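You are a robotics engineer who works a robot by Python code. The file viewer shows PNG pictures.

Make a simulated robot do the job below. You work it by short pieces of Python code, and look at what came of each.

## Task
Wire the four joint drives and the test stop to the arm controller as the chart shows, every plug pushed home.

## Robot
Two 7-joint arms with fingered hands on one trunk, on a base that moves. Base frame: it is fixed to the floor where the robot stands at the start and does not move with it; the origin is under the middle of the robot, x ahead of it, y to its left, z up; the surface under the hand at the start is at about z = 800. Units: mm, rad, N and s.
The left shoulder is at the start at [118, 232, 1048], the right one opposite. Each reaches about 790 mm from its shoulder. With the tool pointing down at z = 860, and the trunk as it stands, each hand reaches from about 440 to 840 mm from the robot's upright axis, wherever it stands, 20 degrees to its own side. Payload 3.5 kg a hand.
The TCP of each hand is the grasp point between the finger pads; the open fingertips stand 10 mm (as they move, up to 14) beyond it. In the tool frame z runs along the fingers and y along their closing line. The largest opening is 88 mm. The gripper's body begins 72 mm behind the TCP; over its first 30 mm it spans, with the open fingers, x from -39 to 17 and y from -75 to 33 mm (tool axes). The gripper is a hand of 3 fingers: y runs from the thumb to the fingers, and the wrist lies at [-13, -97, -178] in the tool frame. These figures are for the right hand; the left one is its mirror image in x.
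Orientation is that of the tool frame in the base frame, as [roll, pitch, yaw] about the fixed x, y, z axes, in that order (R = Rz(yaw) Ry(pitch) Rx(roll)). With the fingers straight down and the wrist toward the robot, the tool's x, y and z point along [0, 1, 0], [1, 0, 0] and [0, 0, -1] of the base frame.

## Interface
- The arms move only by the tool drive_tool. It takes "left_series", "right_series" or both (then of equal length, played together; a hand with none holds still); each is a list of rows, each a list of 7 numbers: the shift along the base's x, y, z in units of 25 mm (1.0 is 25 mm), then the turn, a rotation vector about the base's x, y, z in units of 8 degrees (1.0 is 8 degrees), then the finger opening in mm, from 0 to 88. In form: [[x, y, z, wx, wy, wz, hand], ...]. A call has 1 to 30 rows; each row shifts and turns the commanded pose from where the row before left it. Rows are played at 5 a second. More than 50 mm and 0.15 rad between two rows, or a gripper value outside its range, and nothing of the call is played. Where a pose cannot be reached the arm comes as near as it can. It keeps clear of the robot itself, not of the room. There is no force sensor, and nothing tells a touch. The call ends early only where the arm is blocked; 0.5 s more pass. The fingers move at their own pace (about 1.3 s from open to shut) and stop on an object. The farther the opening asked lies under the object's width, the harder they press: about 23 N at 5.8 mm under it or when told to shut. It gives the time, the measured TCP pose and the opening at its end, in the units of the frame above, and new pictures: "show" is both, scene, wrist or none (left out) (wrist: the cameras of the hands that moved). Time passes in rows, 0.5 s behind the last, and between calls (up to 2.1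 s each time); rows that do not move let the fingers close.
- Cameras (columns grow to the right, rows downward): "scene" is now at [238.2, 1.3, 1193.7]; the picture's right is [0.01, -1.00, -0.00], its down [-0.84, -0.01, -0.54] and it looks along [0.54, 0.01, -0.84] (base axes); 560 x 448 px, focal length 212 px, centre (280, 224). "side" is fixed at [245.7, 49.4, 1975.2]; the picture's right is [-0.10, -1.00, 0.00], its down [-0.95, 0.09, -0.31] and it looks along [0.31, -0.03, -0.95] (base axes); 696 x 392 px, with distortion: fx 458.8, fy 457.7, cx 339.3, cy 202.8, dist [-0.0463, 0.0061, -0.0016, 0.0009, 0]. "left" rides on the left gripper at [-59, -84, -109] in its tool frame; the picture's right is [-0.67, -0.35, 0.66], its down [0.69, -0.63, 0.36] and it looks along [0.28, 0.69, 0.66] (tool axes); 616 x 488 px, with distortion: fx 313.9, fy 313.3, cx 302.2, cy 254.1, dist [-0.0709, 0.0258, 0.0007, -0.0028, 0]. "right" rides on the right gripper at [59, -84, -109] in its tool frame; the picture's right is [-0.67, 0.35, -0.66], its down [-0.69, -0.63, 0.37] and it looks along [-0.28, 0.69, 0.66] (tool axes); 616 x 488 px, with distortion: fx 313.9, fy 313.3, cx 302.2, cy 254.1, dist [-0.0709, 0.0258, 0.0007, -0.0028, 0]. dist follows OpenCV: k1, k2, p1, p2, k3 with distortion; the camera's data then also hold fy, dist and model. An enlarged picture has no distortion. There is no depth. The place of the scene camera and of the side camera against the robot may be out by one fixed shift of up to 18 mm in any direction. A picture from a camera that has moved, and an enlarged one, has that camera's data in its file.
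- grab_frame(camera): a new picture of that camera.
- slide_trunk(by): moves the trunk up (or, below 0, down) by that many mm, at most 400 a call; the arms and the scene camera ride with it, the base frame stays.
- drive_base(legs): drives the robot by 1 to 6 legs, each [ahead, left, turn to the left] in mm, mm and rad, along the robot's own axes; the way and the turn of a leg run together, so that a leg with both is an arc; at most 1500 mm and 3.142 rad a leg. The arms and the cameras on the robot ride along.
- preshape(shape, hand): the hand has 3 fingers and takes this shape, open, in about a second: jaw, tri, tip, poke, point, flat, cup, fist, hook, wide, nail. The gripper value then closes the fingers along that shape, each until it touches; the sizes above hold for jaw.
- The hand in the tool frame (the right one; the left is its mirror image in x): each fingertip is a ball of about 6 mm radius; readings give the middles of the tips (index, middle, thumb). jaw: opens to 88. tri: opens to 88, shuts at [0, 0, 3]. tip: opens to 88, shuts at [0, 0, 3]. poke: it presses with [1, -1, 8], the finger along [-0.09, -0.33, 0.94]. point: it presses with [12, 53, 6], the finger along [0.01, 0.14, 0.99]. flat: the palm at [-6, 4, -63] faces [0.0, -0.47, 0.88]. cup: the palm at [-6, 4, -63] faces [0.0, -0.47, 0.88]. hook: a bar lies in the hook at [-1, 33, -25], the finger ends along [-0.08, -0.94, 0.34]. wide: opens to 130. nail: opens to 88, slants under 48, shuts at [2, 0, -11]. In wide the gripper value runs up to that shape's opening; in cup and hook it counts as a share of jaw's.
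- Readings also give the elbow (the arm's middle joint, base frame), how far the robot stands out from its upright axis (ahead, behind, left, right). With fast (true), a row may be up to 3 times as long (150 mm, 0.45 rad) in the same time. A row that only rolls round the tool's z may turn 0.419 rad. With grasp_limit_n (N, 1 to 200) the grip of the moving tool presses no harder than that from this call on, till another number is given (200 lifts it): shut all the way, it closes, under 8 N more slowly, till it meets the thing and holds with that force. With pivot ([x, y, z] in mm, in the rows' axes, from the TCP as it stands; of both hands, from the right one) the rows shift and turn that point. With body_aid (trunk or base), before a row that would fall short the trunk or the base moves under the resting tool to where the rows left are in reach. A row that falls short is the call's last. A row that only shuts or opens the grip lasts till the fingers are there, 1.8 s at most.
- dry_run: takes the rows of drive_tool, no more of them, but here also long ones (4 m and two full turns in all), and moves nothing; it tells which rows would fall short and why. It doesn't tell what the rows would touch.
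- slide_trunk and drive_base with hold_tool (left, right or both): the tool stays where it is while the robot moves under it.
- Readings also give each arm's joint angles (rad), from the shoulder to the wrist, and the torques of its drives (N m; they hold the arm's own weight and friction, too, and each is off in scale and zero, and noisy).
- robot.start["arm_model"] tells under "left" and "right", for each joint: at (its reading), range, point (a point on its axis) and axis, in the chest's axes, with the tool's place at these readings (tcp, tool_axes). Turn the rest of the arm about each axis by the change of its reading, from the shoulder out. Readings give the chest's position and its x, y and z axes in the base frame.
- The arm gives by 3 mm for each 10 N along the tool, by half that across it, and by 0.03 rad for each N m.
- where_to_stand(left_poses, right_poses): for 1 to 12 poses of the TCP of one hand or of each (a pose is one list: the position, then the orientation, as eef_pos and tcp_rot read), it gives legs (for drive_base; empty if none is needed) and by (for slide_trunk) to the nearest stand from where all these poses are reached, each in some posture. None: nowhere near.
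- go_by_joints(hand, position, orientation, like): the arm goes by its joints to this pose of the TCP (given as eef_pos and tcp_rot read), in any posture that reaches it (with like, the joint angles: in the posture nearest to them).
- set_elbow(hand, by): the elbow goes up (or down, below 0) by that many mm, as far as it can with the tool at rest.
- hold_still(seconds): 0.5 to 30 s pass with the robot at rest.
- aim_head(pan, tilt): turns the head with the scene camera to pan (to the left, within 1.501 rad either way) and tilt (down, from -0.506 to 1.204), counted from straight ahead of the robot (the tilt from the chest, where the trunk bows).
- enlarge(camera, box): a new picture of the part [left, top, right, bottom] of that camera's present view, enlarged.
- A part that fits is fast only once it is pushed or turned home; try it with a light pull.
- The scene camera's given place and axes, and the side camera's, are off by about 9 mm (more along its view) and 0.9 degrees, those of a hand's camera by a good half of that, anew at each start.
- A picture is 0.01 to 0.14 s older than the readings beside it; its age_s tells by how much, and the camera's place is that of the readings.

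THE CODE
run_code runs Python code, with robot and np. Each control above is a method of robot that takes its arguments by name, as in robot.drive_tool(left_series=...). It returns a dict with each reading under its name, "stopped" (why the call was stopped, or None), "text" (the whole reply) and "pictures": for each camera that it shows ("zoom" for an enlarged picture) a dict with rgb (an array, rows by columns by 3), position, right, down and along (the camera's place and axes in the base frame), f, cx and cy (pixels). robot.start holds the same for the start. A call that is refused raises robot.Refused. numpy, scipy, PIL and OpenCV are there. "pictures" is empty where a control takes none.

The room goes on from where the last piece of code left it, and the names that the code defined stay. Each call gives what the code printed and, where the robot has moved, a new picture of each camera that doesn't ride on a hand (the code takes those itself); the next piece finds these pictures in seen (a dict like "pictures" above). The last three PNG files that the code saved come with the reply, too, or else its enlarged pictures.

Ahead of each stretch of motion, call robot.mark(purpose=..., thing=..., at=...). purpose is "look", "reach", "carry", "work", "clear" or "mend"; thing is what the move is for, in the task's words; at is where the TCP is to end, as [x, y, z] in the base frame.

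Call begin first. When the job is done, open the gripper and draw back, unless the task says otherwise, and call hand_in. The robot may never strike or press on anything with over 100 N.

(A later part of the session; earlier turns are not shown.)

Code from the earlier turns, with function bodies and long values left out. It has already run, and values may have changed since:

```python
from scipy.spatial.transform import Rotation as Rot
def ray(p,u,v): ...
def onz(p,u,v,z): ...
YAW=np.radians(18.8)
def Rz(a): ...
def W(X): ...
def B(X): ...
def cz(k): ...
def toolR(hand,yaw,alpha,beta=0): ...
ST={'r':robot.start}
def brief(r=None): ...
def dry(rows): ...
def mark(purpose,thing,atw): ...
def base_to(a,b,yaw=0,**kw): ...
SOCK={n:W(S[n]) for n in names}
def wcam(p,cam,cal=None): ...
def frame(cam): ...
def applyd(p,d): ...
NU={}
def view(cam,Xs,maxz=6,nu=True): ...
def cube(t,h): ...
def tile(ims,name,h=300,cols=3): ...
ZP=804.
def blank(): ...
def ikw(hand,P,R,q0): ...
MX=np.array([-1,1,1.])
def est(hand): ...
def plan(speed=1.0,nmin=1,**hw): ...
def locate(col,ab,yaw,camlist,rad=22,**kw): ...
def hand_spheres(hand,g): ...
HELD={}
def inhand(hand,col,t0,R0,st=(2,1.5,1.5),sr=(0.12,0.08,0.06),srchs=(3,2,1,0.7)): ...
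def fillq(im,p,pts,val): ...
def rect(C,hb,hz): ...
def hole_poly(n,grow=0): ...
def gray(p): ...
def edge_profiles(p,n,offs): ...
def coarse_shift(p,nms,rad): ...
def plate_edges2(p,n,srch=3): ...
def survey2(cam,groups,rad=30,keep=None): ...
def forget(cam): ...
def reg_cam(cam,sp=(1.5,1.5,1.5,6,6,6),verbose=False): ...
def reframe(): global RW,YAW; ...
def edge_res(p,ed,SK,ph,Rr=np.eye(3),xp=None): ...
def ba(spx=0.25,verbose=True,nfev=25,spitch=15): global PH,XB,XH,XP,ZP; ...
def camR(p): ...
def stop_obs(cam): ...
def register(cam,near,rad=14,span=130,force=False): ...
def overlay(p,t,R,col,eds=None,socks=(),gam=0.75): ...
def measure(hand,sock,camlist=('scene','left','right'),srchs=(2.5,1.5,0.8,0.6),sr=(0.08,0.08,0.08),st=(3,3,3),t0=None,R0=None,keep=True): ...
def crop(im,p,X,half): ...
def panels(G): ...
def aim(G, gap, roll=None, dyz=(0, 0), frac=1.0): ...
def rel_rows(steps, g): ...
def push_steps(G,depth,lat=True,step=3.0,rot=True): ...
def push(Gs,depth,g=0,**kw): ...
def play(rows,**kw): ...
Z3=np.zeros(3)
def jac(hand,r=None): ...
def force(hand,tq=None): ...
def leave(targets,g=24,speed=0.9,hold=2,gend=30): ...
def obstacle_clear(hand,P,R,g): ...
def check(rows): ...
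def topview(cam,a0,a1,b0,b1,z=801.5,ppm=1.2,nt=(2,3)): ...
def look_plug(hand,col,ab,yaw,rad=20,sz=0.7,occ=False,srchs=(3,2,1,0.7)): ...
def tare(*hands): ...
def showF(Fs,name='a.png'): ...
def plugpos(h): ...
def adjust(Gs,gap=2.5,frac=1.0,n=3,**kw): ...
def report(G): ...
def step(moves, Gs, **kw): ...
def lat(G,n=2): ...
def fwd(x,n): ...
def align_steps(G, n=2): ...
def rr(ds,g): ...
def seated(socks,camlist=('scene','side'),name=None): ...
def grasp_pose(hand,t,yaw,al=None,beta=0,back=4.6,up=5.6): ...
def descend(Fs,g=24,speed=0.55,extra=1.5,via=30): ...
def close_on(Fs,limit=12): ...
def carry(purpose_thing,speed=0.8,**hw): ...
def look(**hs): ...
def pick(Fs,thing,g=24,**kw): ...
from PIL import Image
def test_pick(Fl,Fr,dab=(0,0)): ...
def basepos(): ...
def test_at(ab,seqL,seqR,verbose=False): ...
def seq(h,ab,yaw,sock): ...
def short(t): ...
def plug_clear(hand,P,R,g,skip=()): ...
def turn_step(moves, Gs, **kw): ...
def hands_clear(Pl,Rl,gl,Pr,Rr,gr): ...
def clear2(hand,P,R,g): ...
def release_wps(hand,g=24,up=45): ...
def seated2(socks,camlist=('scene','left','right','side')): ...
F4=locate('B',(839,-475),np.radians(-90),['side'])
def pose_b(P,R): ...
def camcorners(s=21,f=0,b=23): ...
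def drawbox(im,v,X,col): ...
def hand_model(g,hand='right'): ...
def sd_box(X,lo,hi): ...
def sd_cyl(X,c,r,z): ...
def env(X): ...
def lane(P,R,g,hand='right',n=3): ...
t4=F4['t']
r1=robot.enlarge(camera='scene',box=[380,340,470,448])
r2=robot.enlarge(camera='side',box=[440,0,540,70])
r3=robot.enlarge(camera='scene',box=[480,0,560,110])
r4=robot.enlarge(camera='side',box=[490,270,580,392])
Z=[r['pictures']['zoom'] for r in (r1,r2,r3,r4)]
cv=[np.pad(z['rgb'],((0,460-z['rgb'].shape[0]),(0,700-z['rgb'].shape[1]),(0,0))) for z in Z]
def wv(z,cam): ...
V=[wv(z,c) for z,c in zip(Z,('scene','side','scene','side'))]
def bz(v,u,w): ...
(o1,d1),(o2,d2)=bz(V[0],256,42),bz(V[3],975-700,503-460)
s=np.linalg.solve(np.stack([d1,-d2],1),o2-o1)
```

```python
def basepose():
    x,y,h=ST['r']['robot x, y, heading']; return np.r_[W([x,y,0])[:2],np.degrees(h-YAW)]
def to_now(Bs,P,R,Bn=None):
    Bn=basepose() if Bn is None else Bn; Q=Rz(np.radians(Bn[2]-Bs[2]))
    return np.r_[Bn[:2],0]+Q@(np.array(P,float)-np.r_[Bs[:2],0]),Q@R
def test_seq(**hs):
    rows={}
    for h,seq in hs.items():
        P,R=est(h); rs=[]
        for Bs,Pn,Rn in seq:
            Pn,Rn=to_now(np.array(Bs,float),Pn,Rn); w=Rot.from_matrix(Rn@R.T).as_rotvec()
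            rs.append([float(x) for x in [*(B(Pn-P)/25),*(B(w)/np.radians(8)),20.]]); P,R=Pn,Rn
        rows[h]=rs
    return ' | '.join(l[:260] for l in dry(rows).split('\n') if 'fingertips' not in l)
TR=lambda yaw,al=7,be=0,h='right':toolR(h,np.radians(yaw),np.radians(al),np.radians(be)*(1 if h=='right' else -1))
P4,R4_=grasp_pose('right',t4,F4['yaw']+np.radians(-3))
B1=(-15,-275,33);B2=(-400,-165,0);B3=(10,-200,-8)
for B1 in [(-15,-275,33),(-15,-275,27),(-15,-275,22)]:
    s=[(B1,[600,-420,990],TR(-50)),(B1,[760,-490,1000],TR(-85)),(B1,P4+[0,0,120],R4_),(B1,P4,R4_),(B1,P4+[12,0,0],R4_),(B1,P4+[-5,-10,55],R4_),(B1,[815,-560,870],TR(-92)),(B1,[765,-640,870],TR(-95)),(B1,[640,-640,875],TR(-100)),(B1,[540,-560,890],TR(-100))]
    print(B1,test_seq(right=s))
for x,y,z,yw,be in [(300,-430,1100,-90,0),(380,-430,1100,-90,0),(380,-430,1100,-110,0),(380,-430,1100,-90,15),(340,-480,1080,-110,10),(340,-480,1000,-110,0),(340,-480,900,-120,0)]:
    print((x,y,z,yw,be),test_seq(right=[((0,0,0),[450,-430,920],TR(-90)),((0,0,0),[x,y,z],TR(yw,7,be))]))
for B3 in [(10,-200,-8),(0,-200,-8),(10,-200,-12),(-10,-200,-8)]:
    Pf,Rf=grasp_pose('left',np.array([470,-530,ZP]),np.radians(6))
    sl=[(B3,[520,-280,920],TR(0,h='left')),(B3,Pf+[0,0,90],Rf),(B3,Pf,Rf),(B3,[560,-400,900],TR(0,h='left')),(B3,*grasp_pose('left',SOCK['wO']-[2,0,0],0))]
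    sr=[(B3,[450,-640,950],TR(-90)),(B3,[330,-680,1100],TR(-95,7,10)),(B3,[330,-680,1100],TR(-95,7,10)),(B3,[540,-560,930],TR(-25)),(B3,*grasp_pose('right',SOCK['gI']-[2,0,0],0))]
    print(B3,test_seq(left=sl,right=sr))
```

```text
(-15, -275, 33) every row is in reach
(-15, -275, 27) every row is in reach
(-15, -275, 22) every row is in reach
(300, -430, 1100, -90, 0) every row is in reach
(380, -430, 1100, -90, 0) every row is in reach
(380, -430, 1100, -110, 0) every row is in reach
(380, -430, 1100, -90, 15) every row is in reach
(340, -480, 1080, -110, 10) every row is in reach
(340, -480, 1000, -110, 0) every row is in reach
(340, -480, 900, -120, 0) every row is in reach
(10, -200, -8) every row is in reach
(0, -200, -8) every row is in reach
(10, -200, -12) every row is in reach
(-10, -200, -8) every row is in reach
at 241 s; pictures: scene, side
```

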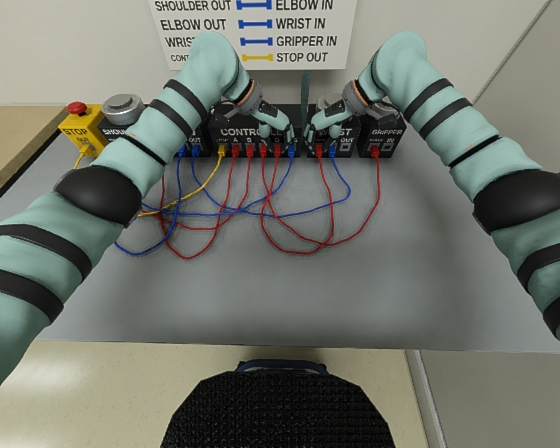

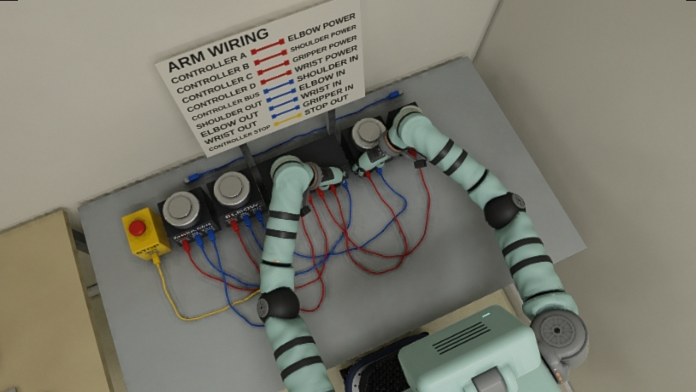

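```python
rows=leave({'left':[(np.array([545,-215,925.]),TR(0,h='left'),22)],'right':[(np.array([600,-350,950.]),TR(-20),22),(np.array([610,-440,985.]),TR(-55),22)]},g={'left':17,'right':18},hold=1)
rows['left']=rel_rows([(np.array([1.6,0,0]),Z3)],0)+rows['left']; rows['right']=rel_rows([(np.array([0.3,0,0.0]),Z3)],0)+rows['right']
txt=dry(rows); print(len(rows['left']),txt.split('\n')[0],check(rows)); assert 'short' not in txt
print((np.array(rows['left'][:6])[:,:3]*25).round(1).tolist(),(np.array(rows['right'][:6])[:,:3]*25).round(1).tolist())
mark('clear','red cable CONTROLLER D - WRIST POWER',[610,-440,985.]); play(rows); brief()
_=seated2(['cB','cC','cD','cU','wP','wI'],('scene','left','side'))
mark('reach','blue cable behind the boxes, for WRIST OUT - GRIPPER IN',P4); r=base_to(-15,-255,np.radians(25),hold_tool='right'); brief(); print(r['text'][:300]); blank()
```

```text
11 every row is in reach {'left': (np.float64(-2.7), 0), 'right': (np.float64(-3.2), 0), 'hands': 24, 'span': 241}
[[1.5, 0.5, 0.0], [0.0, 0.0, 0.0], [-0.9, -0.3, 5.7], [-4.6, -1.5, 15.1], [-8.3, -3.0, 16.5], [-11.8, -6.4, 11.9]] [[0.3, 0.1, 0.0], [0.0, 0.0, 0.0], [-3.6, -1.2, 15.8], [-13.9, -10.4, 35.1], [-3.1, -25.7, 27.7], [-2.4, -25.6, 26.7]]
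read-cmd {'left': [9.8, -215.0, -0.4], 'right': [-4.4, -217.6, -2.1]}
left [ 544.32 -213.5   924.  ] g 22.8 q [ 1.44  0.55 -0.56  1.55  1.97 -1.84  0.07] elb [383.8   82.04 960.6 ]
right [ 611.02 -440.4   983.2 ] g 21.8 q [ 1.46  1.15 -0.64  1.63  1.85 -1.66  0.6 ] elb [ 317.19 -650.98 1046.2 ]
base [ -16.49 -210.63] 0.03 t 244.0 stopped None
cB gap 1.02 +- 1.18 edge gap 0.67 tip yz [0.16 0.46] rpy [-1.9 -1.6  1.8] [5, 0] 0.4
cC gap 0.35 +- 1.24 edge gap 0.31 tip yz [0.09 0.05] rpy [ 1.6 -0.2 -0.2] [5, 0] 0.22
cD gap 0.71 +- 0.22 edge gap 0.49 tip yz [-0.    0.12] rpy [ 0.2 -0.6 -1.6] [4, 5, 2] 0.34
cU gap 0.56 +- 0.2 edge gap 0.42 tip yz [-0.    0.27] rpy [ 1.3 -1.2  0.1] [2, 4, 5] 0.46
wP gap 0.44 +- 0.15 edge gap 0.42 tip yz [-0.04 -0.15] rpy [ 0.1 -0.  -0.2] [5, 3, 5] 0.36
wI gap 0.69 +- 0.13 edge gap 0.44 tip yz [-0.06  0.11] rpy [ 1.6 -1.1 -1.4] [5, 4, 5] 0.36
left [493.48 -20.89 924.1 ] g 22.8 q [ 1.44  0.55 -0.56  1.54  1.97 -1.84  0.07] elb [223.01 182.96 963.7 ]
right [ 611.21 -440.46  985.1 ] g 21.8 q [ 0.9   2.16 -0.59  1.98  2.1  -0.95  0.43] elb [ 291.8  -660.61 1186.1 ]
base [ -21.9  -258.34] 25.01 t 248.4 stopped None
clock: 248.4
left_eef_pos: [475.2, 134.7, 924.1]
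left_tcp_rot: [-3.137, -0.117, 0.755]
left_gripper_width: 22.8
left_shape: jaw
left_fingertips: [[-5.1, 16.6, 3.2], [9.9, 16.8, 2.8], [0.1, -16.0, 1.9]]
left_joint angles: [1.438, 0.545, -0.56, 1.545, 1.97, -1.836, 0.072]
left_joint torques: [20.16, 3
at 248 s; pictures: scene, side, z.png
```

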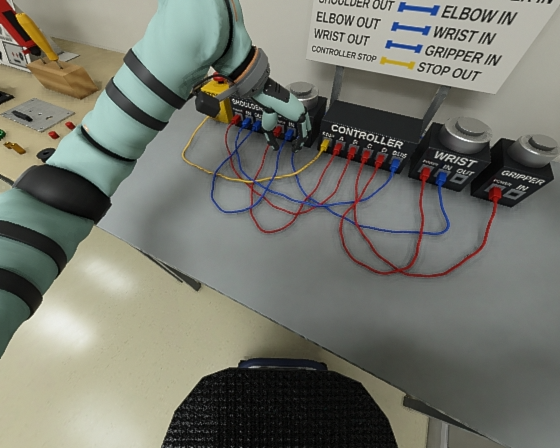

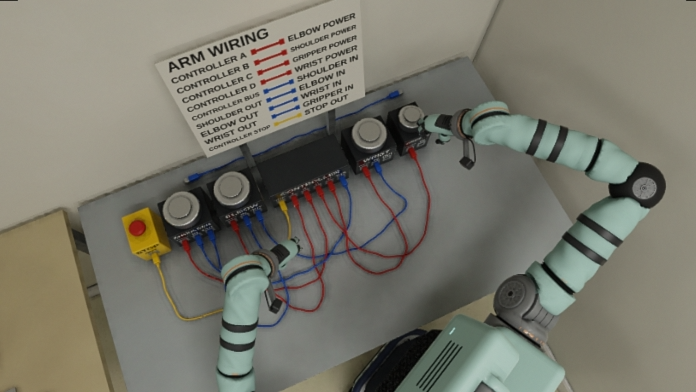

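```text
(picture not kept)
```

```python
_env=env
def env(X):
    e=_env(X); e['wall']=893-X[:,0]; return e
def path_clear(rows,h='right',n=2):
    P,R=est(h); worst=[]
    for i,rr_ in enumerate(rows[h]):
        P=P+W(rr_[:3])*25; R=Rot.from_rotvec(W(rr_[3:6])*np.radians(8)).as_matrix()@R; worst.append((lane(P,R,max(11,rr_[6]),h,1)[0],i))
    return sorted(worst)[:n]
P4,R4_=grasp_pose('right',t4,F4['yaw'],beta=np.radians(1))
w=[(np.array([760,-485,985.]),TR(-82),22),(P4+[-8,0,125],R4_,22),(P4+[0,0,90],R4_,22)]
rows=plan(0.8,right=w); txt=dry(rows); print(len(rows['right']),txt.split('\n')[0],path_clear(rows),lane(P4,R4_,22)); assert 'short' not in txt
play(rows); brief()
Fr=look_plug('right','B',t4,F4['yaw']); showF([Fr]); Image.fromarray(frame('right')['rgb']).save('b.png')
```

```text
9 every row is in reach [((8.0, 'fingers', 'wall'), 8), ((11.6, 'fingers', 'wall'), 7)] [(8.0, 'fingers', 'wall'), (10.1, 'cam', 'gbox'), (10.5, 'cam', 'gring')]
read-cmd {'left': [-40.5, -22.0, 0.0], 'right': [-4.4, -218.4, -3.7]}
left [493.67 -20.64 924.  ] g 22.8 q [ 1.44  0.55 -0.56  1.55  1.97 -1.84  0.07] elb [223.01 182.96 963.7 ]
right [ 846.03 -475.56  898.8 ] g 21.8 q [ 1.33  1.18 -0.57  0.85  1.33 -1.41  0.68] elb [ 464.36 -531.35 1023.5 ]
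base [ -21.9  -258.34] 25.01 t 250.6 stopped None
right B [ 843.56 -477.    806.55] -88.8 [6] 0.31 sd [0.23 0.2  0.5 ] hand off [ 0.55 -3.43 86.64]
at 251 s; pictures: scene, side, a.png, b.png
```

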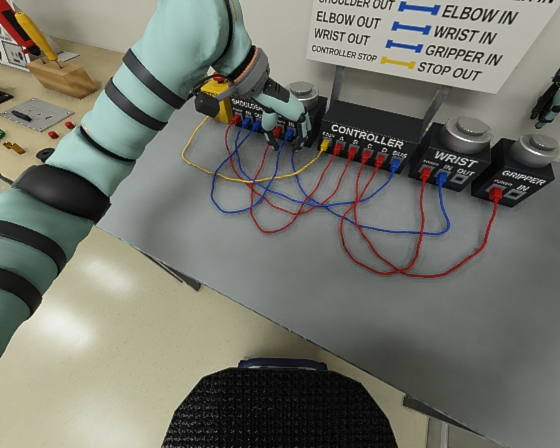

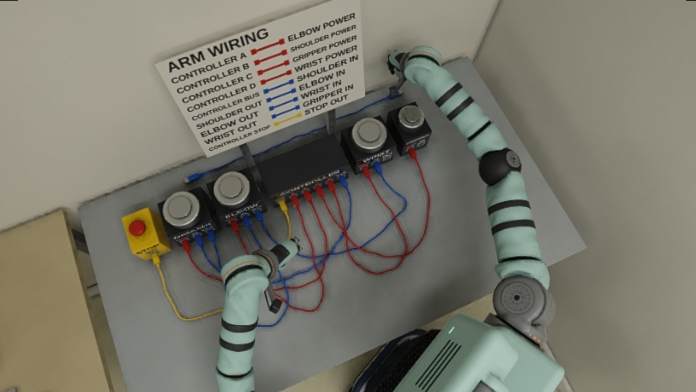

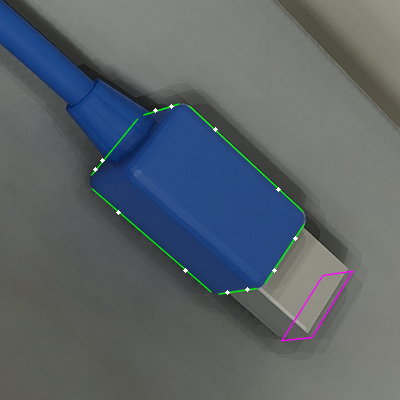

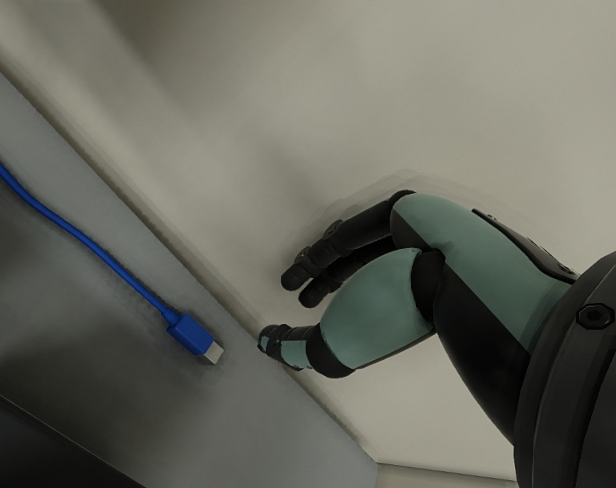

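```python
Fr['kw']=dict(up=5.2,back=4.8,beta=np.radians(1))
P,R=grasp_pose('right',Fr['t'],Fr['yaw'],**Fr['kw']); print(lane(P,R,22)); tare('right')
P0,R0=est('right'); d=P+[0,0,1.2]-P0; w_=Rot.from_matrix(R@R0.T).as_rotvec()
fz=np.array([.17,.25,.2,.15,.11,.07,.05]); fl=np.array([.4,.4,.2,0,0,0,0])
rows={'right':rel_rows([(d*[a,a,b],w_*a) for a,b in zip(fl,fz)],22)}; txt=dry(rows); print(txt.split('\n')[0]); assert 'short' not in txt
play(rows); brief(); print('force',force('right'))
F2=look_plug('right','B',Fr['t'],Fr['yaw'],rad=0); F2['kw']=Fr['kw']; showF([F2])
tile([view('side',cube(np.array([780,-450,880]),[90,110,60]))['rgb'],view('scene',cube(np.array([740,-430,920]),[50,60,50]))['rgb']],'b.png',h=420)
```

```text
[(8.6, 'fingers', 'wall'), (10.6, 'ring', 'gring'), (11.1, 'cam', 'gbox')]
every row is in reach
read-cmd {'left': [-40.5, -22.0, -0.1], 'right': [-3.8, -217.8, -3.1]}
left [493.7  -20.54 923.8 ] g 22.8 q [ 1.44  0.55 -0.56  1.55  1.97 -1.84  0.07] elb [223.01 182.96 963.7 ]
right [ 845.19 -472.03  813.3 ] g 21.8 q [ 1.2   1.11 -0.59  0.83  1.23 -1.22  0.68] elb [ 463.44 -531.25  981.9 ]
base [ -21.9  -258.34] 25.01 t 252.4 stopped None
force [-0.57  0.34  0.28]
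right B [ 844.19 -477.72  806.3 ] -88.2 [4] 0.38 sd [0.5  0.33 0.59] hand off [-0.01  1.55  1.69]
at 252 s; pictures: scene, side, a.png, b.png
```

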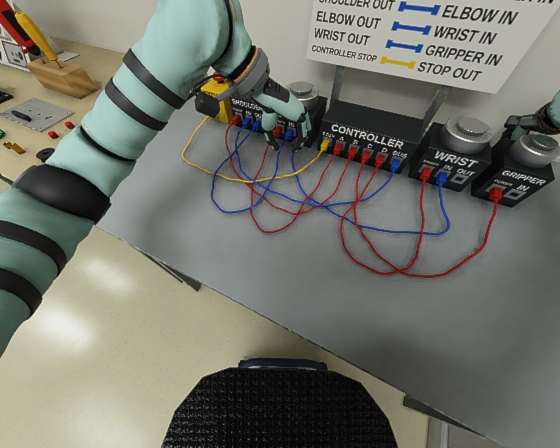

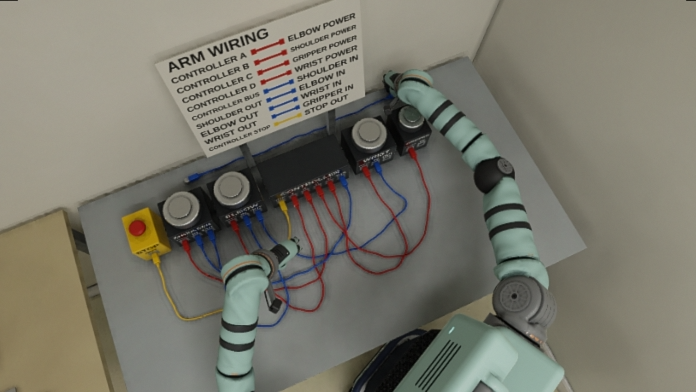

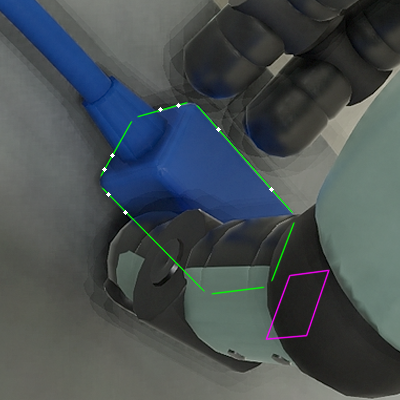

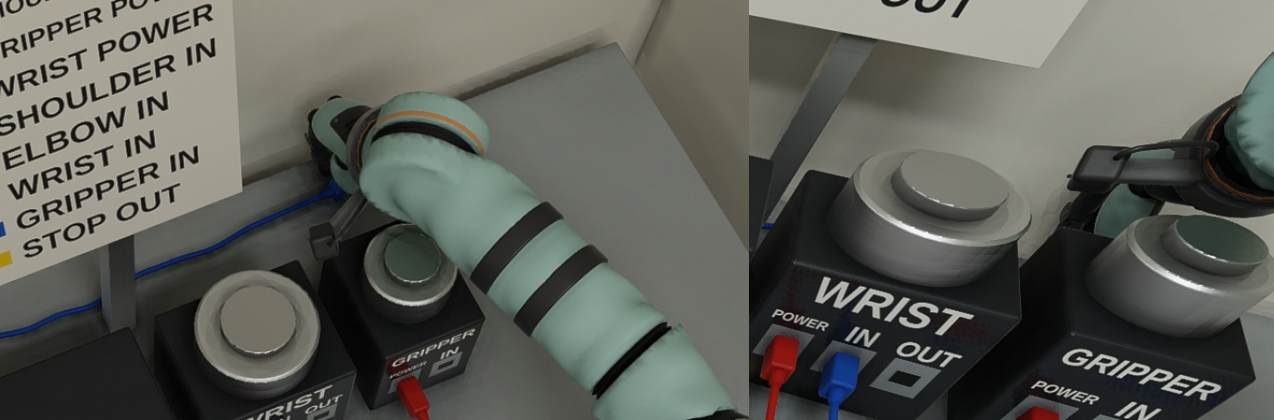

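```python
close_on({'right':F2}); brief()
P,R=est('right')
w=[(P+[0,-2,18],R,0),(P+[-3,-12,58],R,0),(np.array([820,-560,872.]),TR(-90),0),(np.array([797,-630,866.]),TR(-92),0),(np.array([760,-688,860.]),TR(-95),0),(np.array([680,-700,860.]),TR(-102),0),(np.array([560,-670,865.]),TR(-108),0)]
rows=plan(0.6,right=w); txt=dry(rows); print(len(rows['right']),txt.split('\n')[0],path_clear(rows,n=3))
```

```text
read-cmd {'left': [-40.4, -22.0, -0.1], 'right': [-3.0, -218.2, -3.4]}
right in hand [-3.14  0.23  5.34] roll,pitch,yaw [-1.5   0.2  -1.24] [4] 0.35 sd [0.54 0.32 0.6 ] [2.08 1.76 1.66]
   g 10.1 force [-0.55 -0.39  1.03] tips on plug [[-8.7, 10.2, 1.9], [5.3, 10.8, 3.1], [-2.9, -12.1, 2.4]]
left [493.76 -20.67 923.8 ] g 22.8 q [ 1.44  0.55 -0.56  1.55  1.97 -1.84  0.07] elb [223.01 182.96 963.7 ]
right [ 846.84 -472.46  812.6 ] g 10.1 q [ 1.2   1.11 -0.59  0.82  1.24 -1.21  0.66] elb [ 463.44 -531.25  981.9 ]
base [ -21.9  -258.34] 25.01 t 254.1 stopped None
19 every row is in reach [((7.1, 'fingers', 'wall'), 0), ((8.3, 'fingers', 'wall'), 1), ((11.6, 'fingers', 'wall'), 2)]
at 254 s; pictures: scene, side, a.png
```

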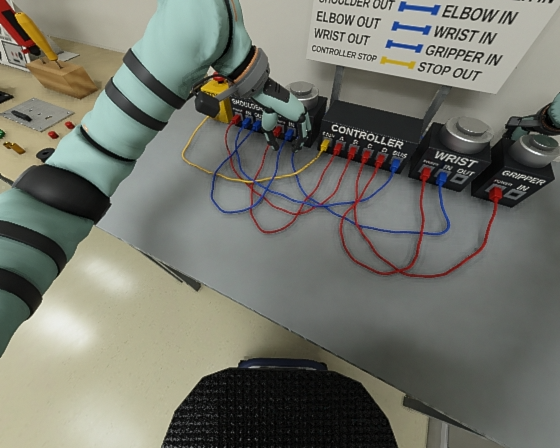

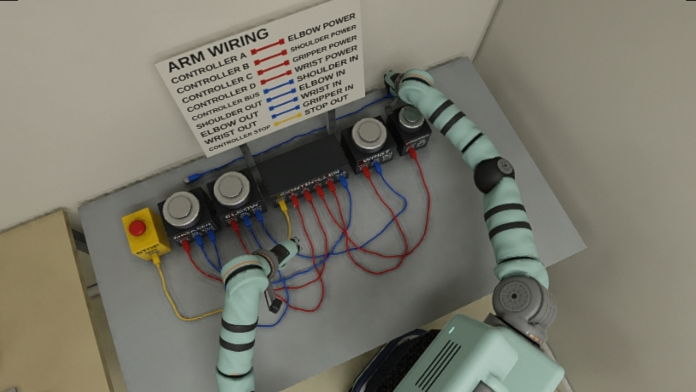

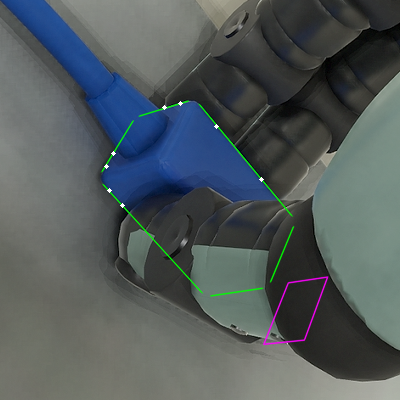

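```python
mark('carry','blue cable WRIST OUT - GRIPPER IN',w[-1][0]); play(rows); brief()
G=inhand('right','B',HELD['right']['t'],HELD['right']['R'],st=(2,2,2),sr=(0.05,0.06,0.12)); G['col']='B'; showF([G])
Image.fromarray(topview('side',480,900,-780,200,ppm=1.2,nt=(2,4))).save('b.png')
```

```text
read-cmd {'left': [-40.5, -22.0, -0.5], 'right': [-5.5, -214.6, -3.6]}
left [493.45 -20.67 923.4 ] g 22.8 q [ 1.44  0.55 -0.56  1.54  1.97 -1.84  0.07] elb [223.01 182.96 963.7 ]
right [ 558.27 -666.45  865.7 ] g 8.3 q [ 0.39  2.51 -1.05  2.06  1.16 -0.31  1.63] elb [ 272.3  -606.06 1257.4 ]
base [ -21.9  -258.34] 25.01 t 258.4 stopped None
right in hand [-3.46  0.    5.54] roll,pitch,yaw [-0.85  0.5   0.25] [4] 0.13 sd [0.52 0.58 0.78] [1.99 2.24 2.06]
at 258 s; pictures: scene, side, a.png, b.png
```

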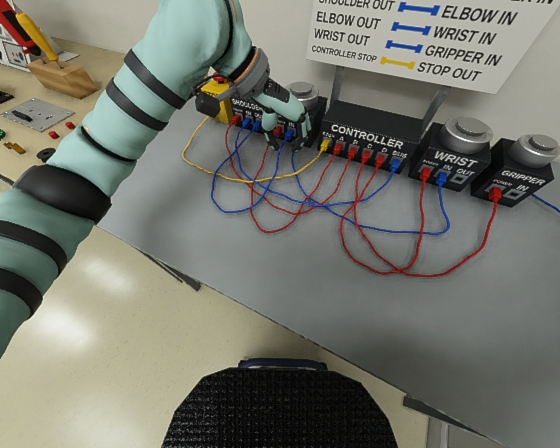

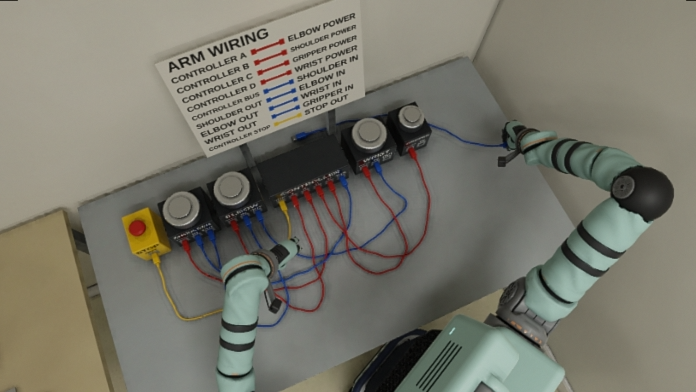

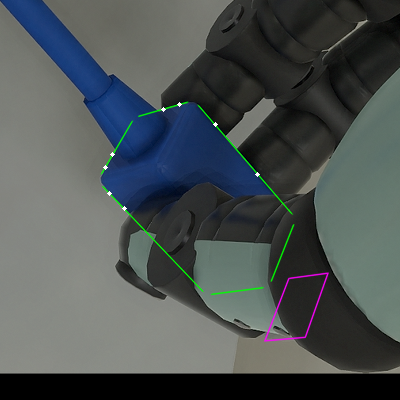

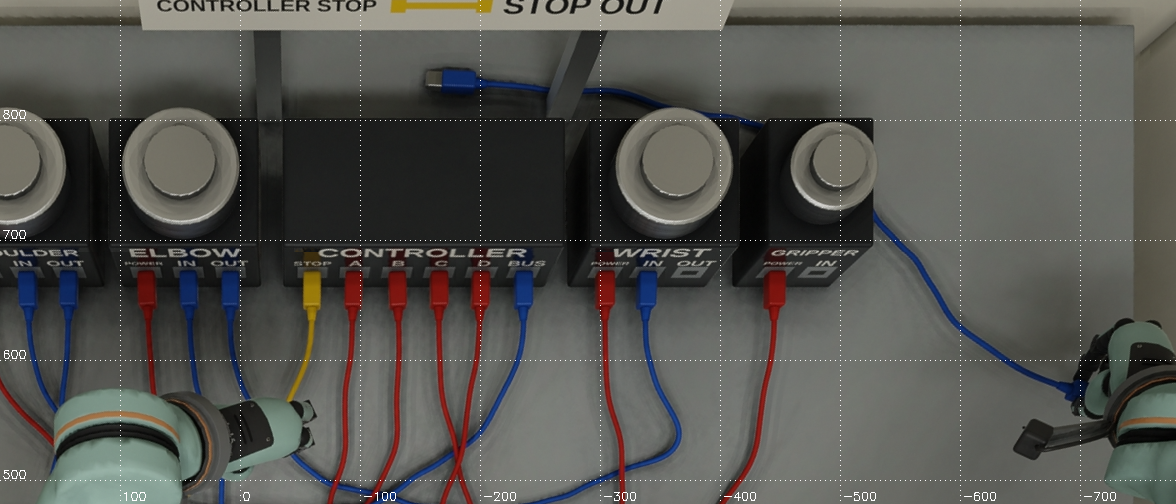

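```python
mark('carry','blue cable WRIST OUT - GRIPPER IN',[65,-665,866]); t0=ST['r']['clock']
r=base_to(-350,-90,np.radians(6)); brief(); print(ST['r']['clock']-t0)
G=inhand('right','B',HELD['right']['t'],HELD['right']['R'],st=(2,2,2),sr=(0.05,0.06,0.12)); G['col']='B'; showF([G])
Image.fromarray(topview('side',200,900,-780,-100,ppm=1.0,nt=(3,3))).save('b.png')
```

```text
left [219.09 -32.34 924.  ] g 22.8 q [ 1.44  0.55 -0.56  1.54  1.97 -1.84  0.07] elb [ 33.16 249.04 963.4 ]
right [  68.11 -663.29  866.5 ] g 9.1 q [ 0.38  2.51 -1.05  2.06  1.16 -0.3   1.63] elb [-181.35 -511.01 1260.  ]
base [-337.9   -86.54] 5.81 t 261.1 stopped None
2.7000000000000455
right in hand [-3.24  0.28  5.69] roll,pitch,yaw [-0.43  0.06  0.36] [4] 0.08 sd [0.33 0.71 0.79] [1.96 2.21 1.99]
at 261 s; pictures: scene, side, a.png, b.png
```

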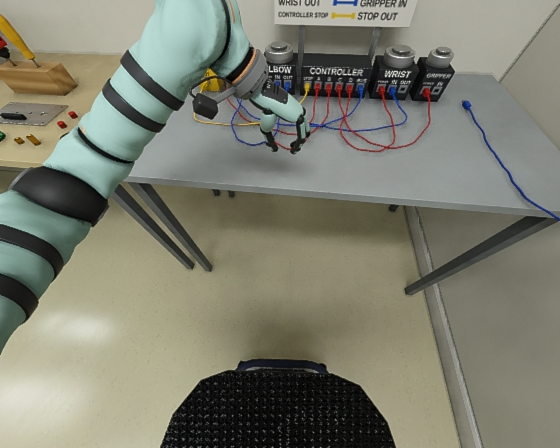

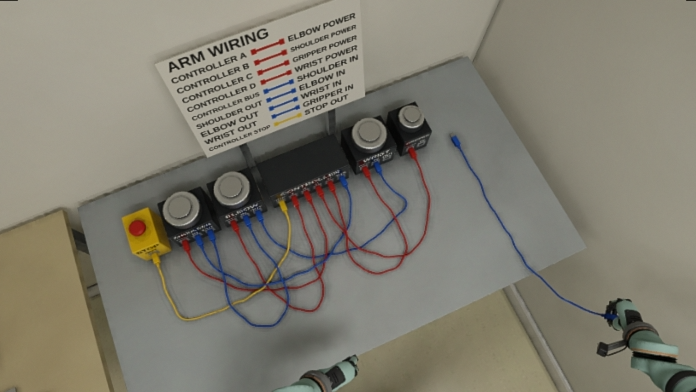

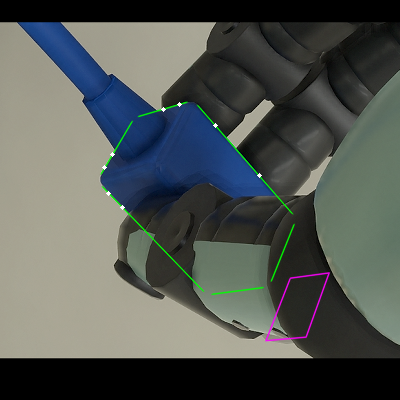

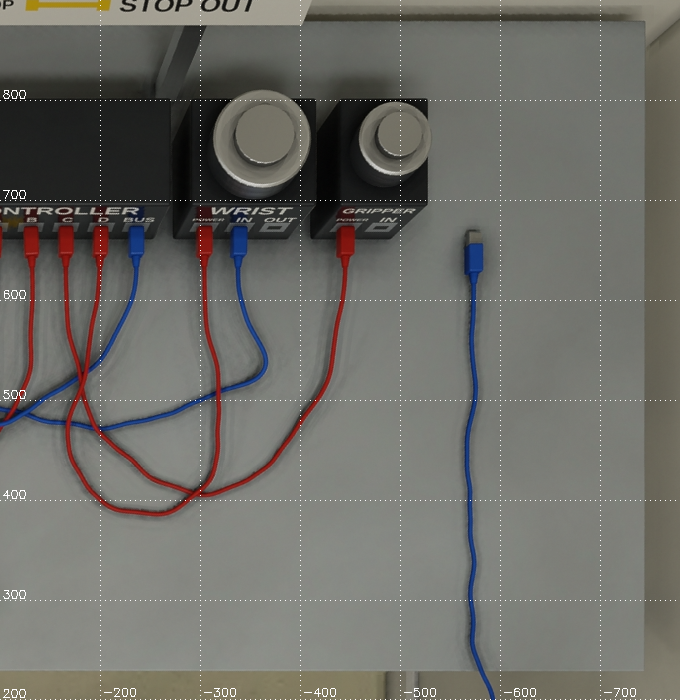

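```python
Ff=locate('B',(640,-573),np.radians(3),['side','scene']); Ff['col']='B'; showF([Ff])
Bn=basepose()
def rel2abs(x,y,z,Bs=None):
    Bs=basepose() if Bs is None else Bs; return np.r_[Bs[:2],0]+Rz(np.radians(Bs[2]))@np.array([x,y,z],float)
def simq(h,rows):
    q=np.array(ST['r'][h+'_joint angles']); P,R=est(h)
    for rr_ in rows[h]:
        P=P+W(rr_[:3])*25; R=Rot.from_rotvec(W(rr_[3:6])*np.radians(8)).as_matrix()@R; o=ikw(h,P,R,q); q=np.array(o[0] if isinstance(o,tuple) else o)
    return q.round(2)
for x,y,z,yw,be in [(290,-380,1180,-105,0),(290,-380,1180,-105,15),(310,-400,1190,-105,15),(330,-400,1210,-105,20),(270,-400,1130,-105,0),(270,-400,1130,-105,15)]:
    w=[(rel2abs(330,-530,980),TR(-118),0),(rel2abs(x,y,z),TR(yw,7,be),0)]; rows=plan(0.8,right=w)
    print((x,y,z,yw,be),len(rows['right']),dry(rows).split('\n')[0][:200],simq('right',rows))
```

```text
B [ 639.28 -570.77  807.25] -0.4 ['side', 'scene'] [5, 4] 0.43
(290, -380, 1180, -105, 0) 12 every row is in reach [ 1.44  2.46 -0.27  2.09  2.81 -2.11  1.46]
(290, -380, 1180, -105, 15) 12 every row is in reach [ 2.09  2.19 -0.57  2.3   2.8  -2.5   1.91]
(310, -400, 1190, -105, 15) 12 every row is in reach [ 2.08  2.18 -0.64  2.23  2.66 -2.43  1.77]
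(330, -400, 1210, -105, 20) 12 every row is in reach [ 2.09  2.11 -0.63  2.2   2.55 -2.41  1.77]
(270, -400, 1130, -105, 0) 11 every row is in reach [ 1.98  2.39 -0.7   2.3   2.81 -2.32  1.64]
(270, -400, 1130, -105, 15) 11 right hand would fall short: row 6, 7 (row 6: joint 2 at its end (1 is at the shoulder); short by 24.0 mm and 0.035 rad; another posture of the arm reaches the last pose; with body_aid the robot looks [ 2.14  2.52 -0.75  2.46  2.55 -2.08  1.5 ]
at 261 s; pictures: scene, side, a.png
```

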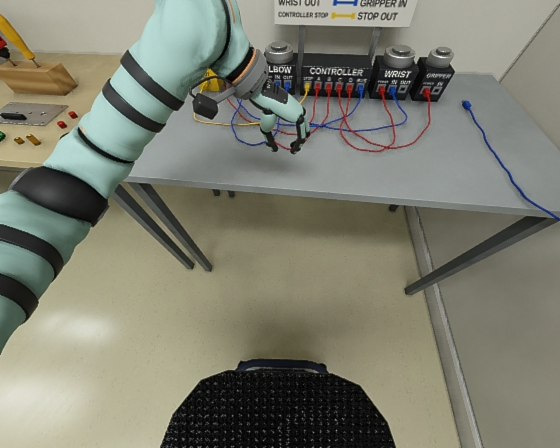

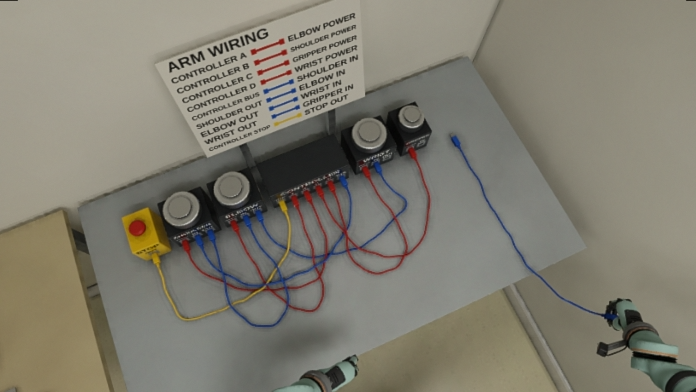

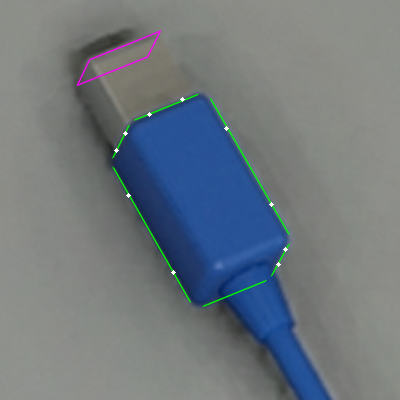

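```python
mark('carry','blue cable WRIST OUT - GRIPPER IN',[-49,-476,1090]); t0=ST['r']['clock']
r=base_to(-475,-87,np.radians(5.8)); brief(); print(ST['r']['clock']-t0)
w=[(rel2abs(365,-540,965),TR(-118),0),(rel2abs(385,-420,1090),TR(-104),0)]; rows=plan(0.8,right=w); txt=dry(rows); print(len(rows['right']),txt.split('\n')[0],simq('right',rows)); assert 'short' not in txt
play(rows); brief()
Image.fromarray(topview('side',200,700,-780,-300,ppm=1.2,nt=(2,2))).save('b.png')
```

```text
left [ 82.83 -31.1  925.5 ] g 22.8 q [ 1.44  0.55 -0.56  1.54  1.97 -1.84  0.07] elb [-107.78  246.34  963.9 ]
right [ -66.73 -663.79  865.6 ] g 9.1 q [ 0.38  2.51 -1.05  2.06  1.16 -0.3   1.63] elb [-314.8  -509.86 1256.3 ]
base [-475.62  -83.98] 5.64 t 262.8 stopped None
1.6999999999999886
10 every row is in reach [ 1.18  2.47 -0.51  2.17  2.32 -1.46  1.15]
read-cmd {'left': [-449.3, -31.1, -0.1], 'right': [-626.1, -211.0, -5.3]}
left [ 84.24 -29.67 924.2 ] g 22.8 q [ 1.44  0.55 -0.56  1.54  1.97 -1.84  0.07] elb [-107.78  246.34  963.9 ]
right [ -45.88 -463.23 1087.9 ] g 7.8 q [ 1.32  2.36 -0.56  2.17  2.32 -1.62  1.25] elb [-388.45 -560.13 1199.9 ]
base [-475.34  -84.07] 5.64 t 265.8 stopped None
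at 266 s; pictures: scene, side, b.png
```

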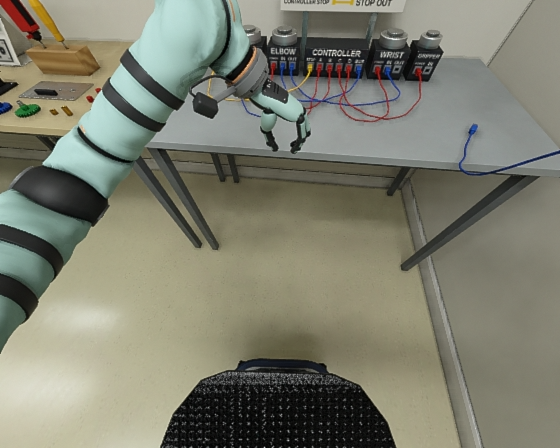

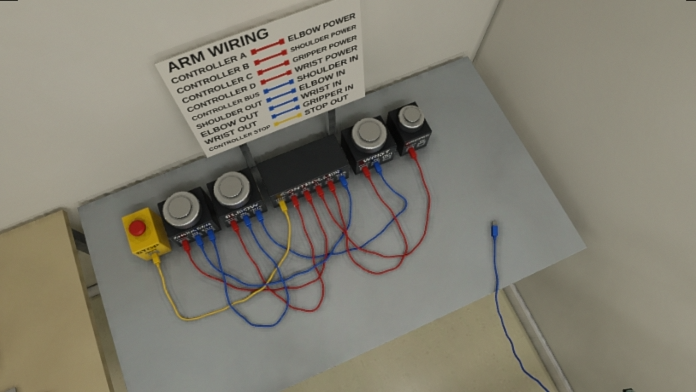

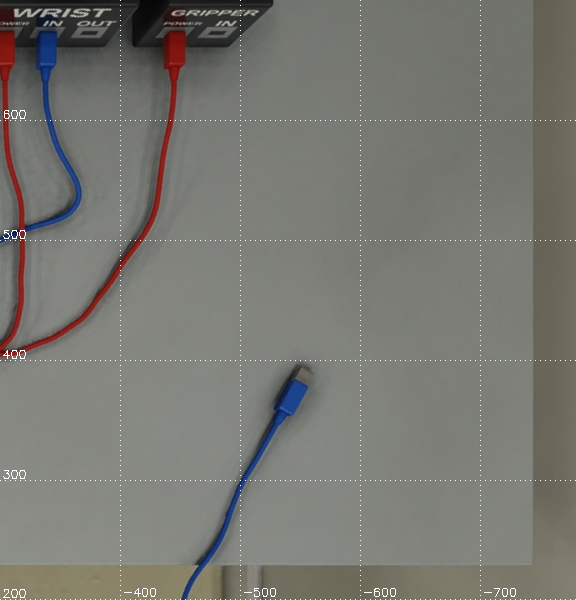

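```python
Ff=locate('B',(368,-543),np.radians(-27),['side','scene']); Ff['col']='B'
tile([crop(overlay(v,Ff['t'],Ff['R'],'B',e),v,Ff['t'],30) for v,e in zip(Ff['views'],Ff['eds'])],'a.png',h=400)
for B3 in [(10,-205,-9),(0,-205,-9),(-10,-205,-8),(5,-205,-5)]:
    Pf,Rf=grasp_pose('left',Ff['t'],Ff['yaw']); Pr,Rr=to_now(basepose(),*est('right'),Bn=np.array(B3,float))
    sl=[(B3,[480,-400,925],TR(-15,h='left')),(B3,Pf+[0,0,90],Rf),(B3,Pf,Rf),(B3,Pf+[10,5,60],Rf),(B3,[520,-410,900],TR(-5,h='left')),(B3,*grasp_pose('left',SOCK['wO']-[2,0,0],0))]
    sr=[(B3,Pr,Rr)]*3+[(B3,[420,-660,1060],TR(-90)),(B3,[540,-560,930],TR(-25)),(B3,*grasp_pose('right',SOCK['gI']-[2,0,0],0))]
    print(B3,Pr.round(),test_seq(left=sl,right=sr))
```

```text
B [ 368.09 -539.53  806.91] -29.4 ['side', 'scene'] [5, 4] 0.64
(10, -205, -9) [ 329. -680. 1088.] every row is in reach
(0, -205, -9) [ 319. -680. 1088.] every row is in reach
(-10, -205, -8) [ 317. -674. 1088.] every row is in reach
(5, -205, -5) [ 356. -657. 1088.] every row is in reach
at 266 s; pictures: scene, side, a.png
```

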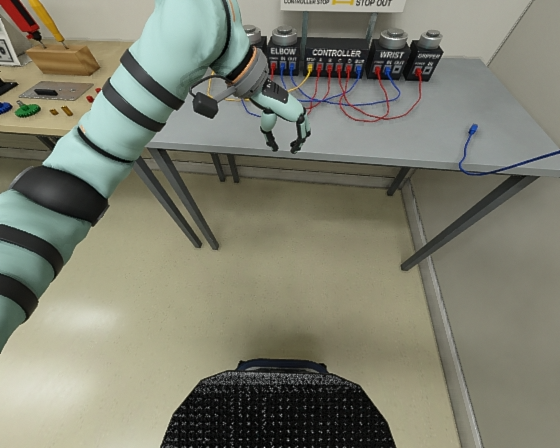

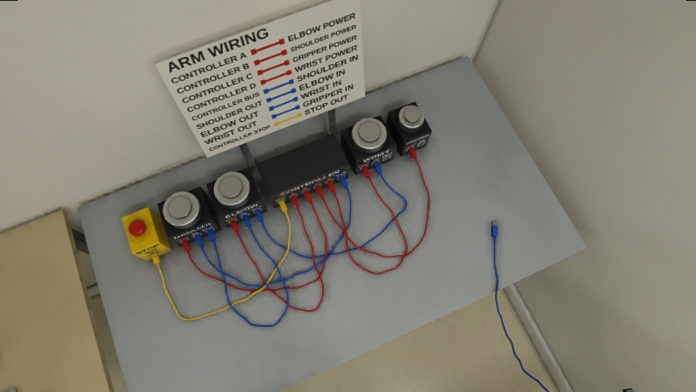

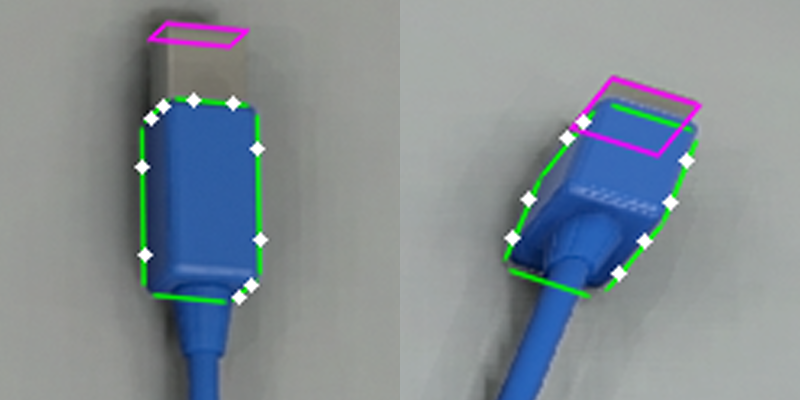

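```python
mark('reach','far plug of the blue cable WRIST OUT - GRIPPER IN',grasp_pose('left',Ff['t'],Ff['yaw'])[0]); t0=ST['r']['clock']
r=base_to(-5,-205,np.radians(-8)); brief(); print(ST['r']['clock']-t0)
Image.fromarray(topview('scene',200,700,-780,-300,ppm=1.2,nt=(2,2))).save('b.png')
```

```text
left [ 555.87 -283.54  922.7 ] g 22.8 q [ 1.44  0.55 -0.56  1.54  1.97 -1.84  0.07] elb [435.57  31.8  963.5 ]
right [ 328.05 -673.93 1087.3 ] g 10.8 q [ 1.32  2.36 -0.56  2.17  2.32 -1.62  1.25] elb [ -28.27 -686.69 1197.2 ]
base [   1.08 -205.89] -7.71 t 269.3 stopped None
3.5
at 269 s; pictures: scene, side, b.png
```

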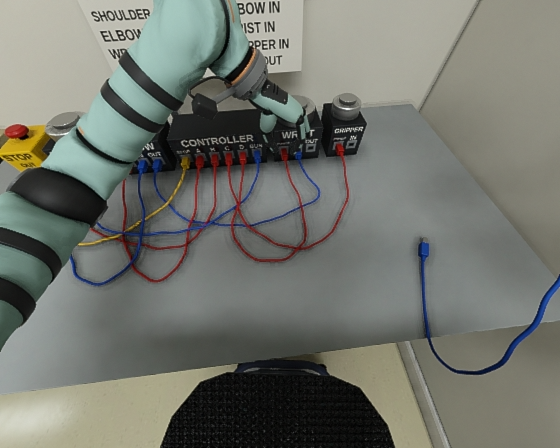

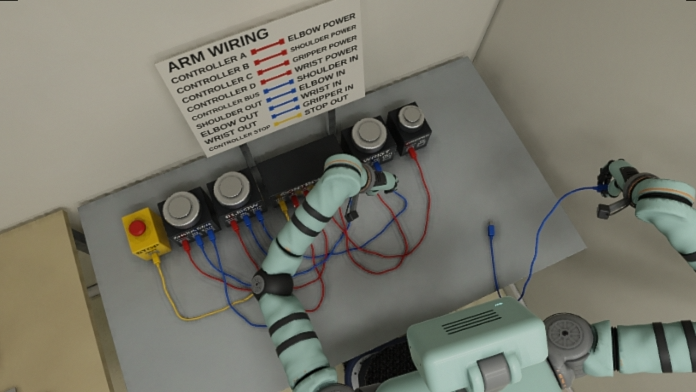

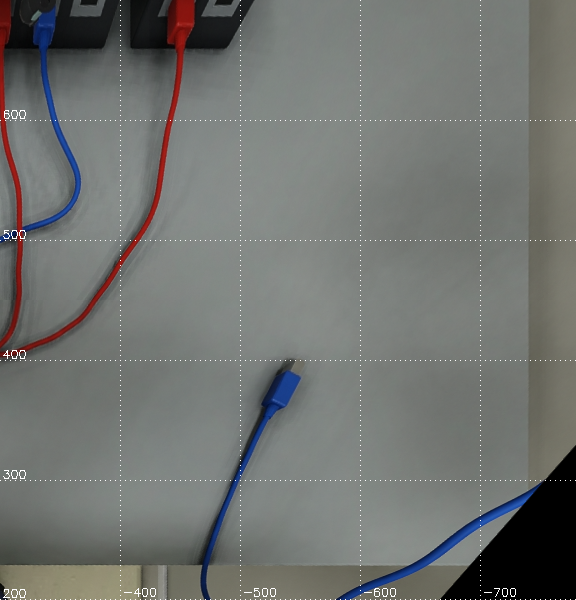

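```python
t=np.array([372,-533,806.]); ims=[]
for c in('scene','side','left','right'):
    v=view(c,cube(t,[28,28,14]))
    if v is not None: ims.append(crop(v['rgb'],v,t,32)); print(c)
tile(ims,'a.png',h=420)
```

```text
scene
side
left
at 269 s; pictures: a.png
```

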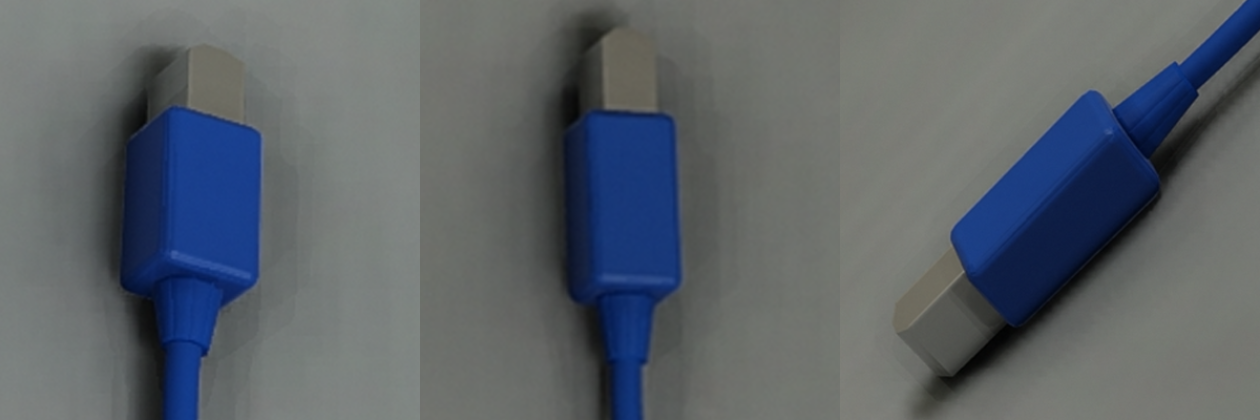

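```python
Fold=Ff
Ff=locate('B',(372,-533),np.radians(-27),['side','scene','left']); Ff['col']='B'
n_=np.array([-np.sin(Ff['yaw']),np.cos(Ff['yaw']),0]); t_=np.array([np.cos(Ff['yaw']),np.sin(Ff['yaw']),0])
print('moved left',(Ff['t']-Fold['t'])@n_,'ahead',(Ff['t']-Fold['t'])@t_)
Fs=locate('B',(372,-533),np.radians(-27),['side']); 
X=cube(np.array([270,-580,930]),[130,130,170])
vs=[view('side',X),wcam(frame('scene'),'scene'),wcam(frame('right'),'right'),wcam(frame('left'),'left')]
tile([v['rgb'] for v in vs],'a.png',h=440,cols=2)
```

```text
B [ 372.62 -530.61  807.07] -28.0 ['side', 'scene', 'left'] [3, 4, 6] 1.07
moved left 9.99863395541233 ahead -0.19790399022781247
B [ 372.74 -532.    805.92] -27.8 ['side'] [5] 0.21
at 269 s; pictures: a.png
```

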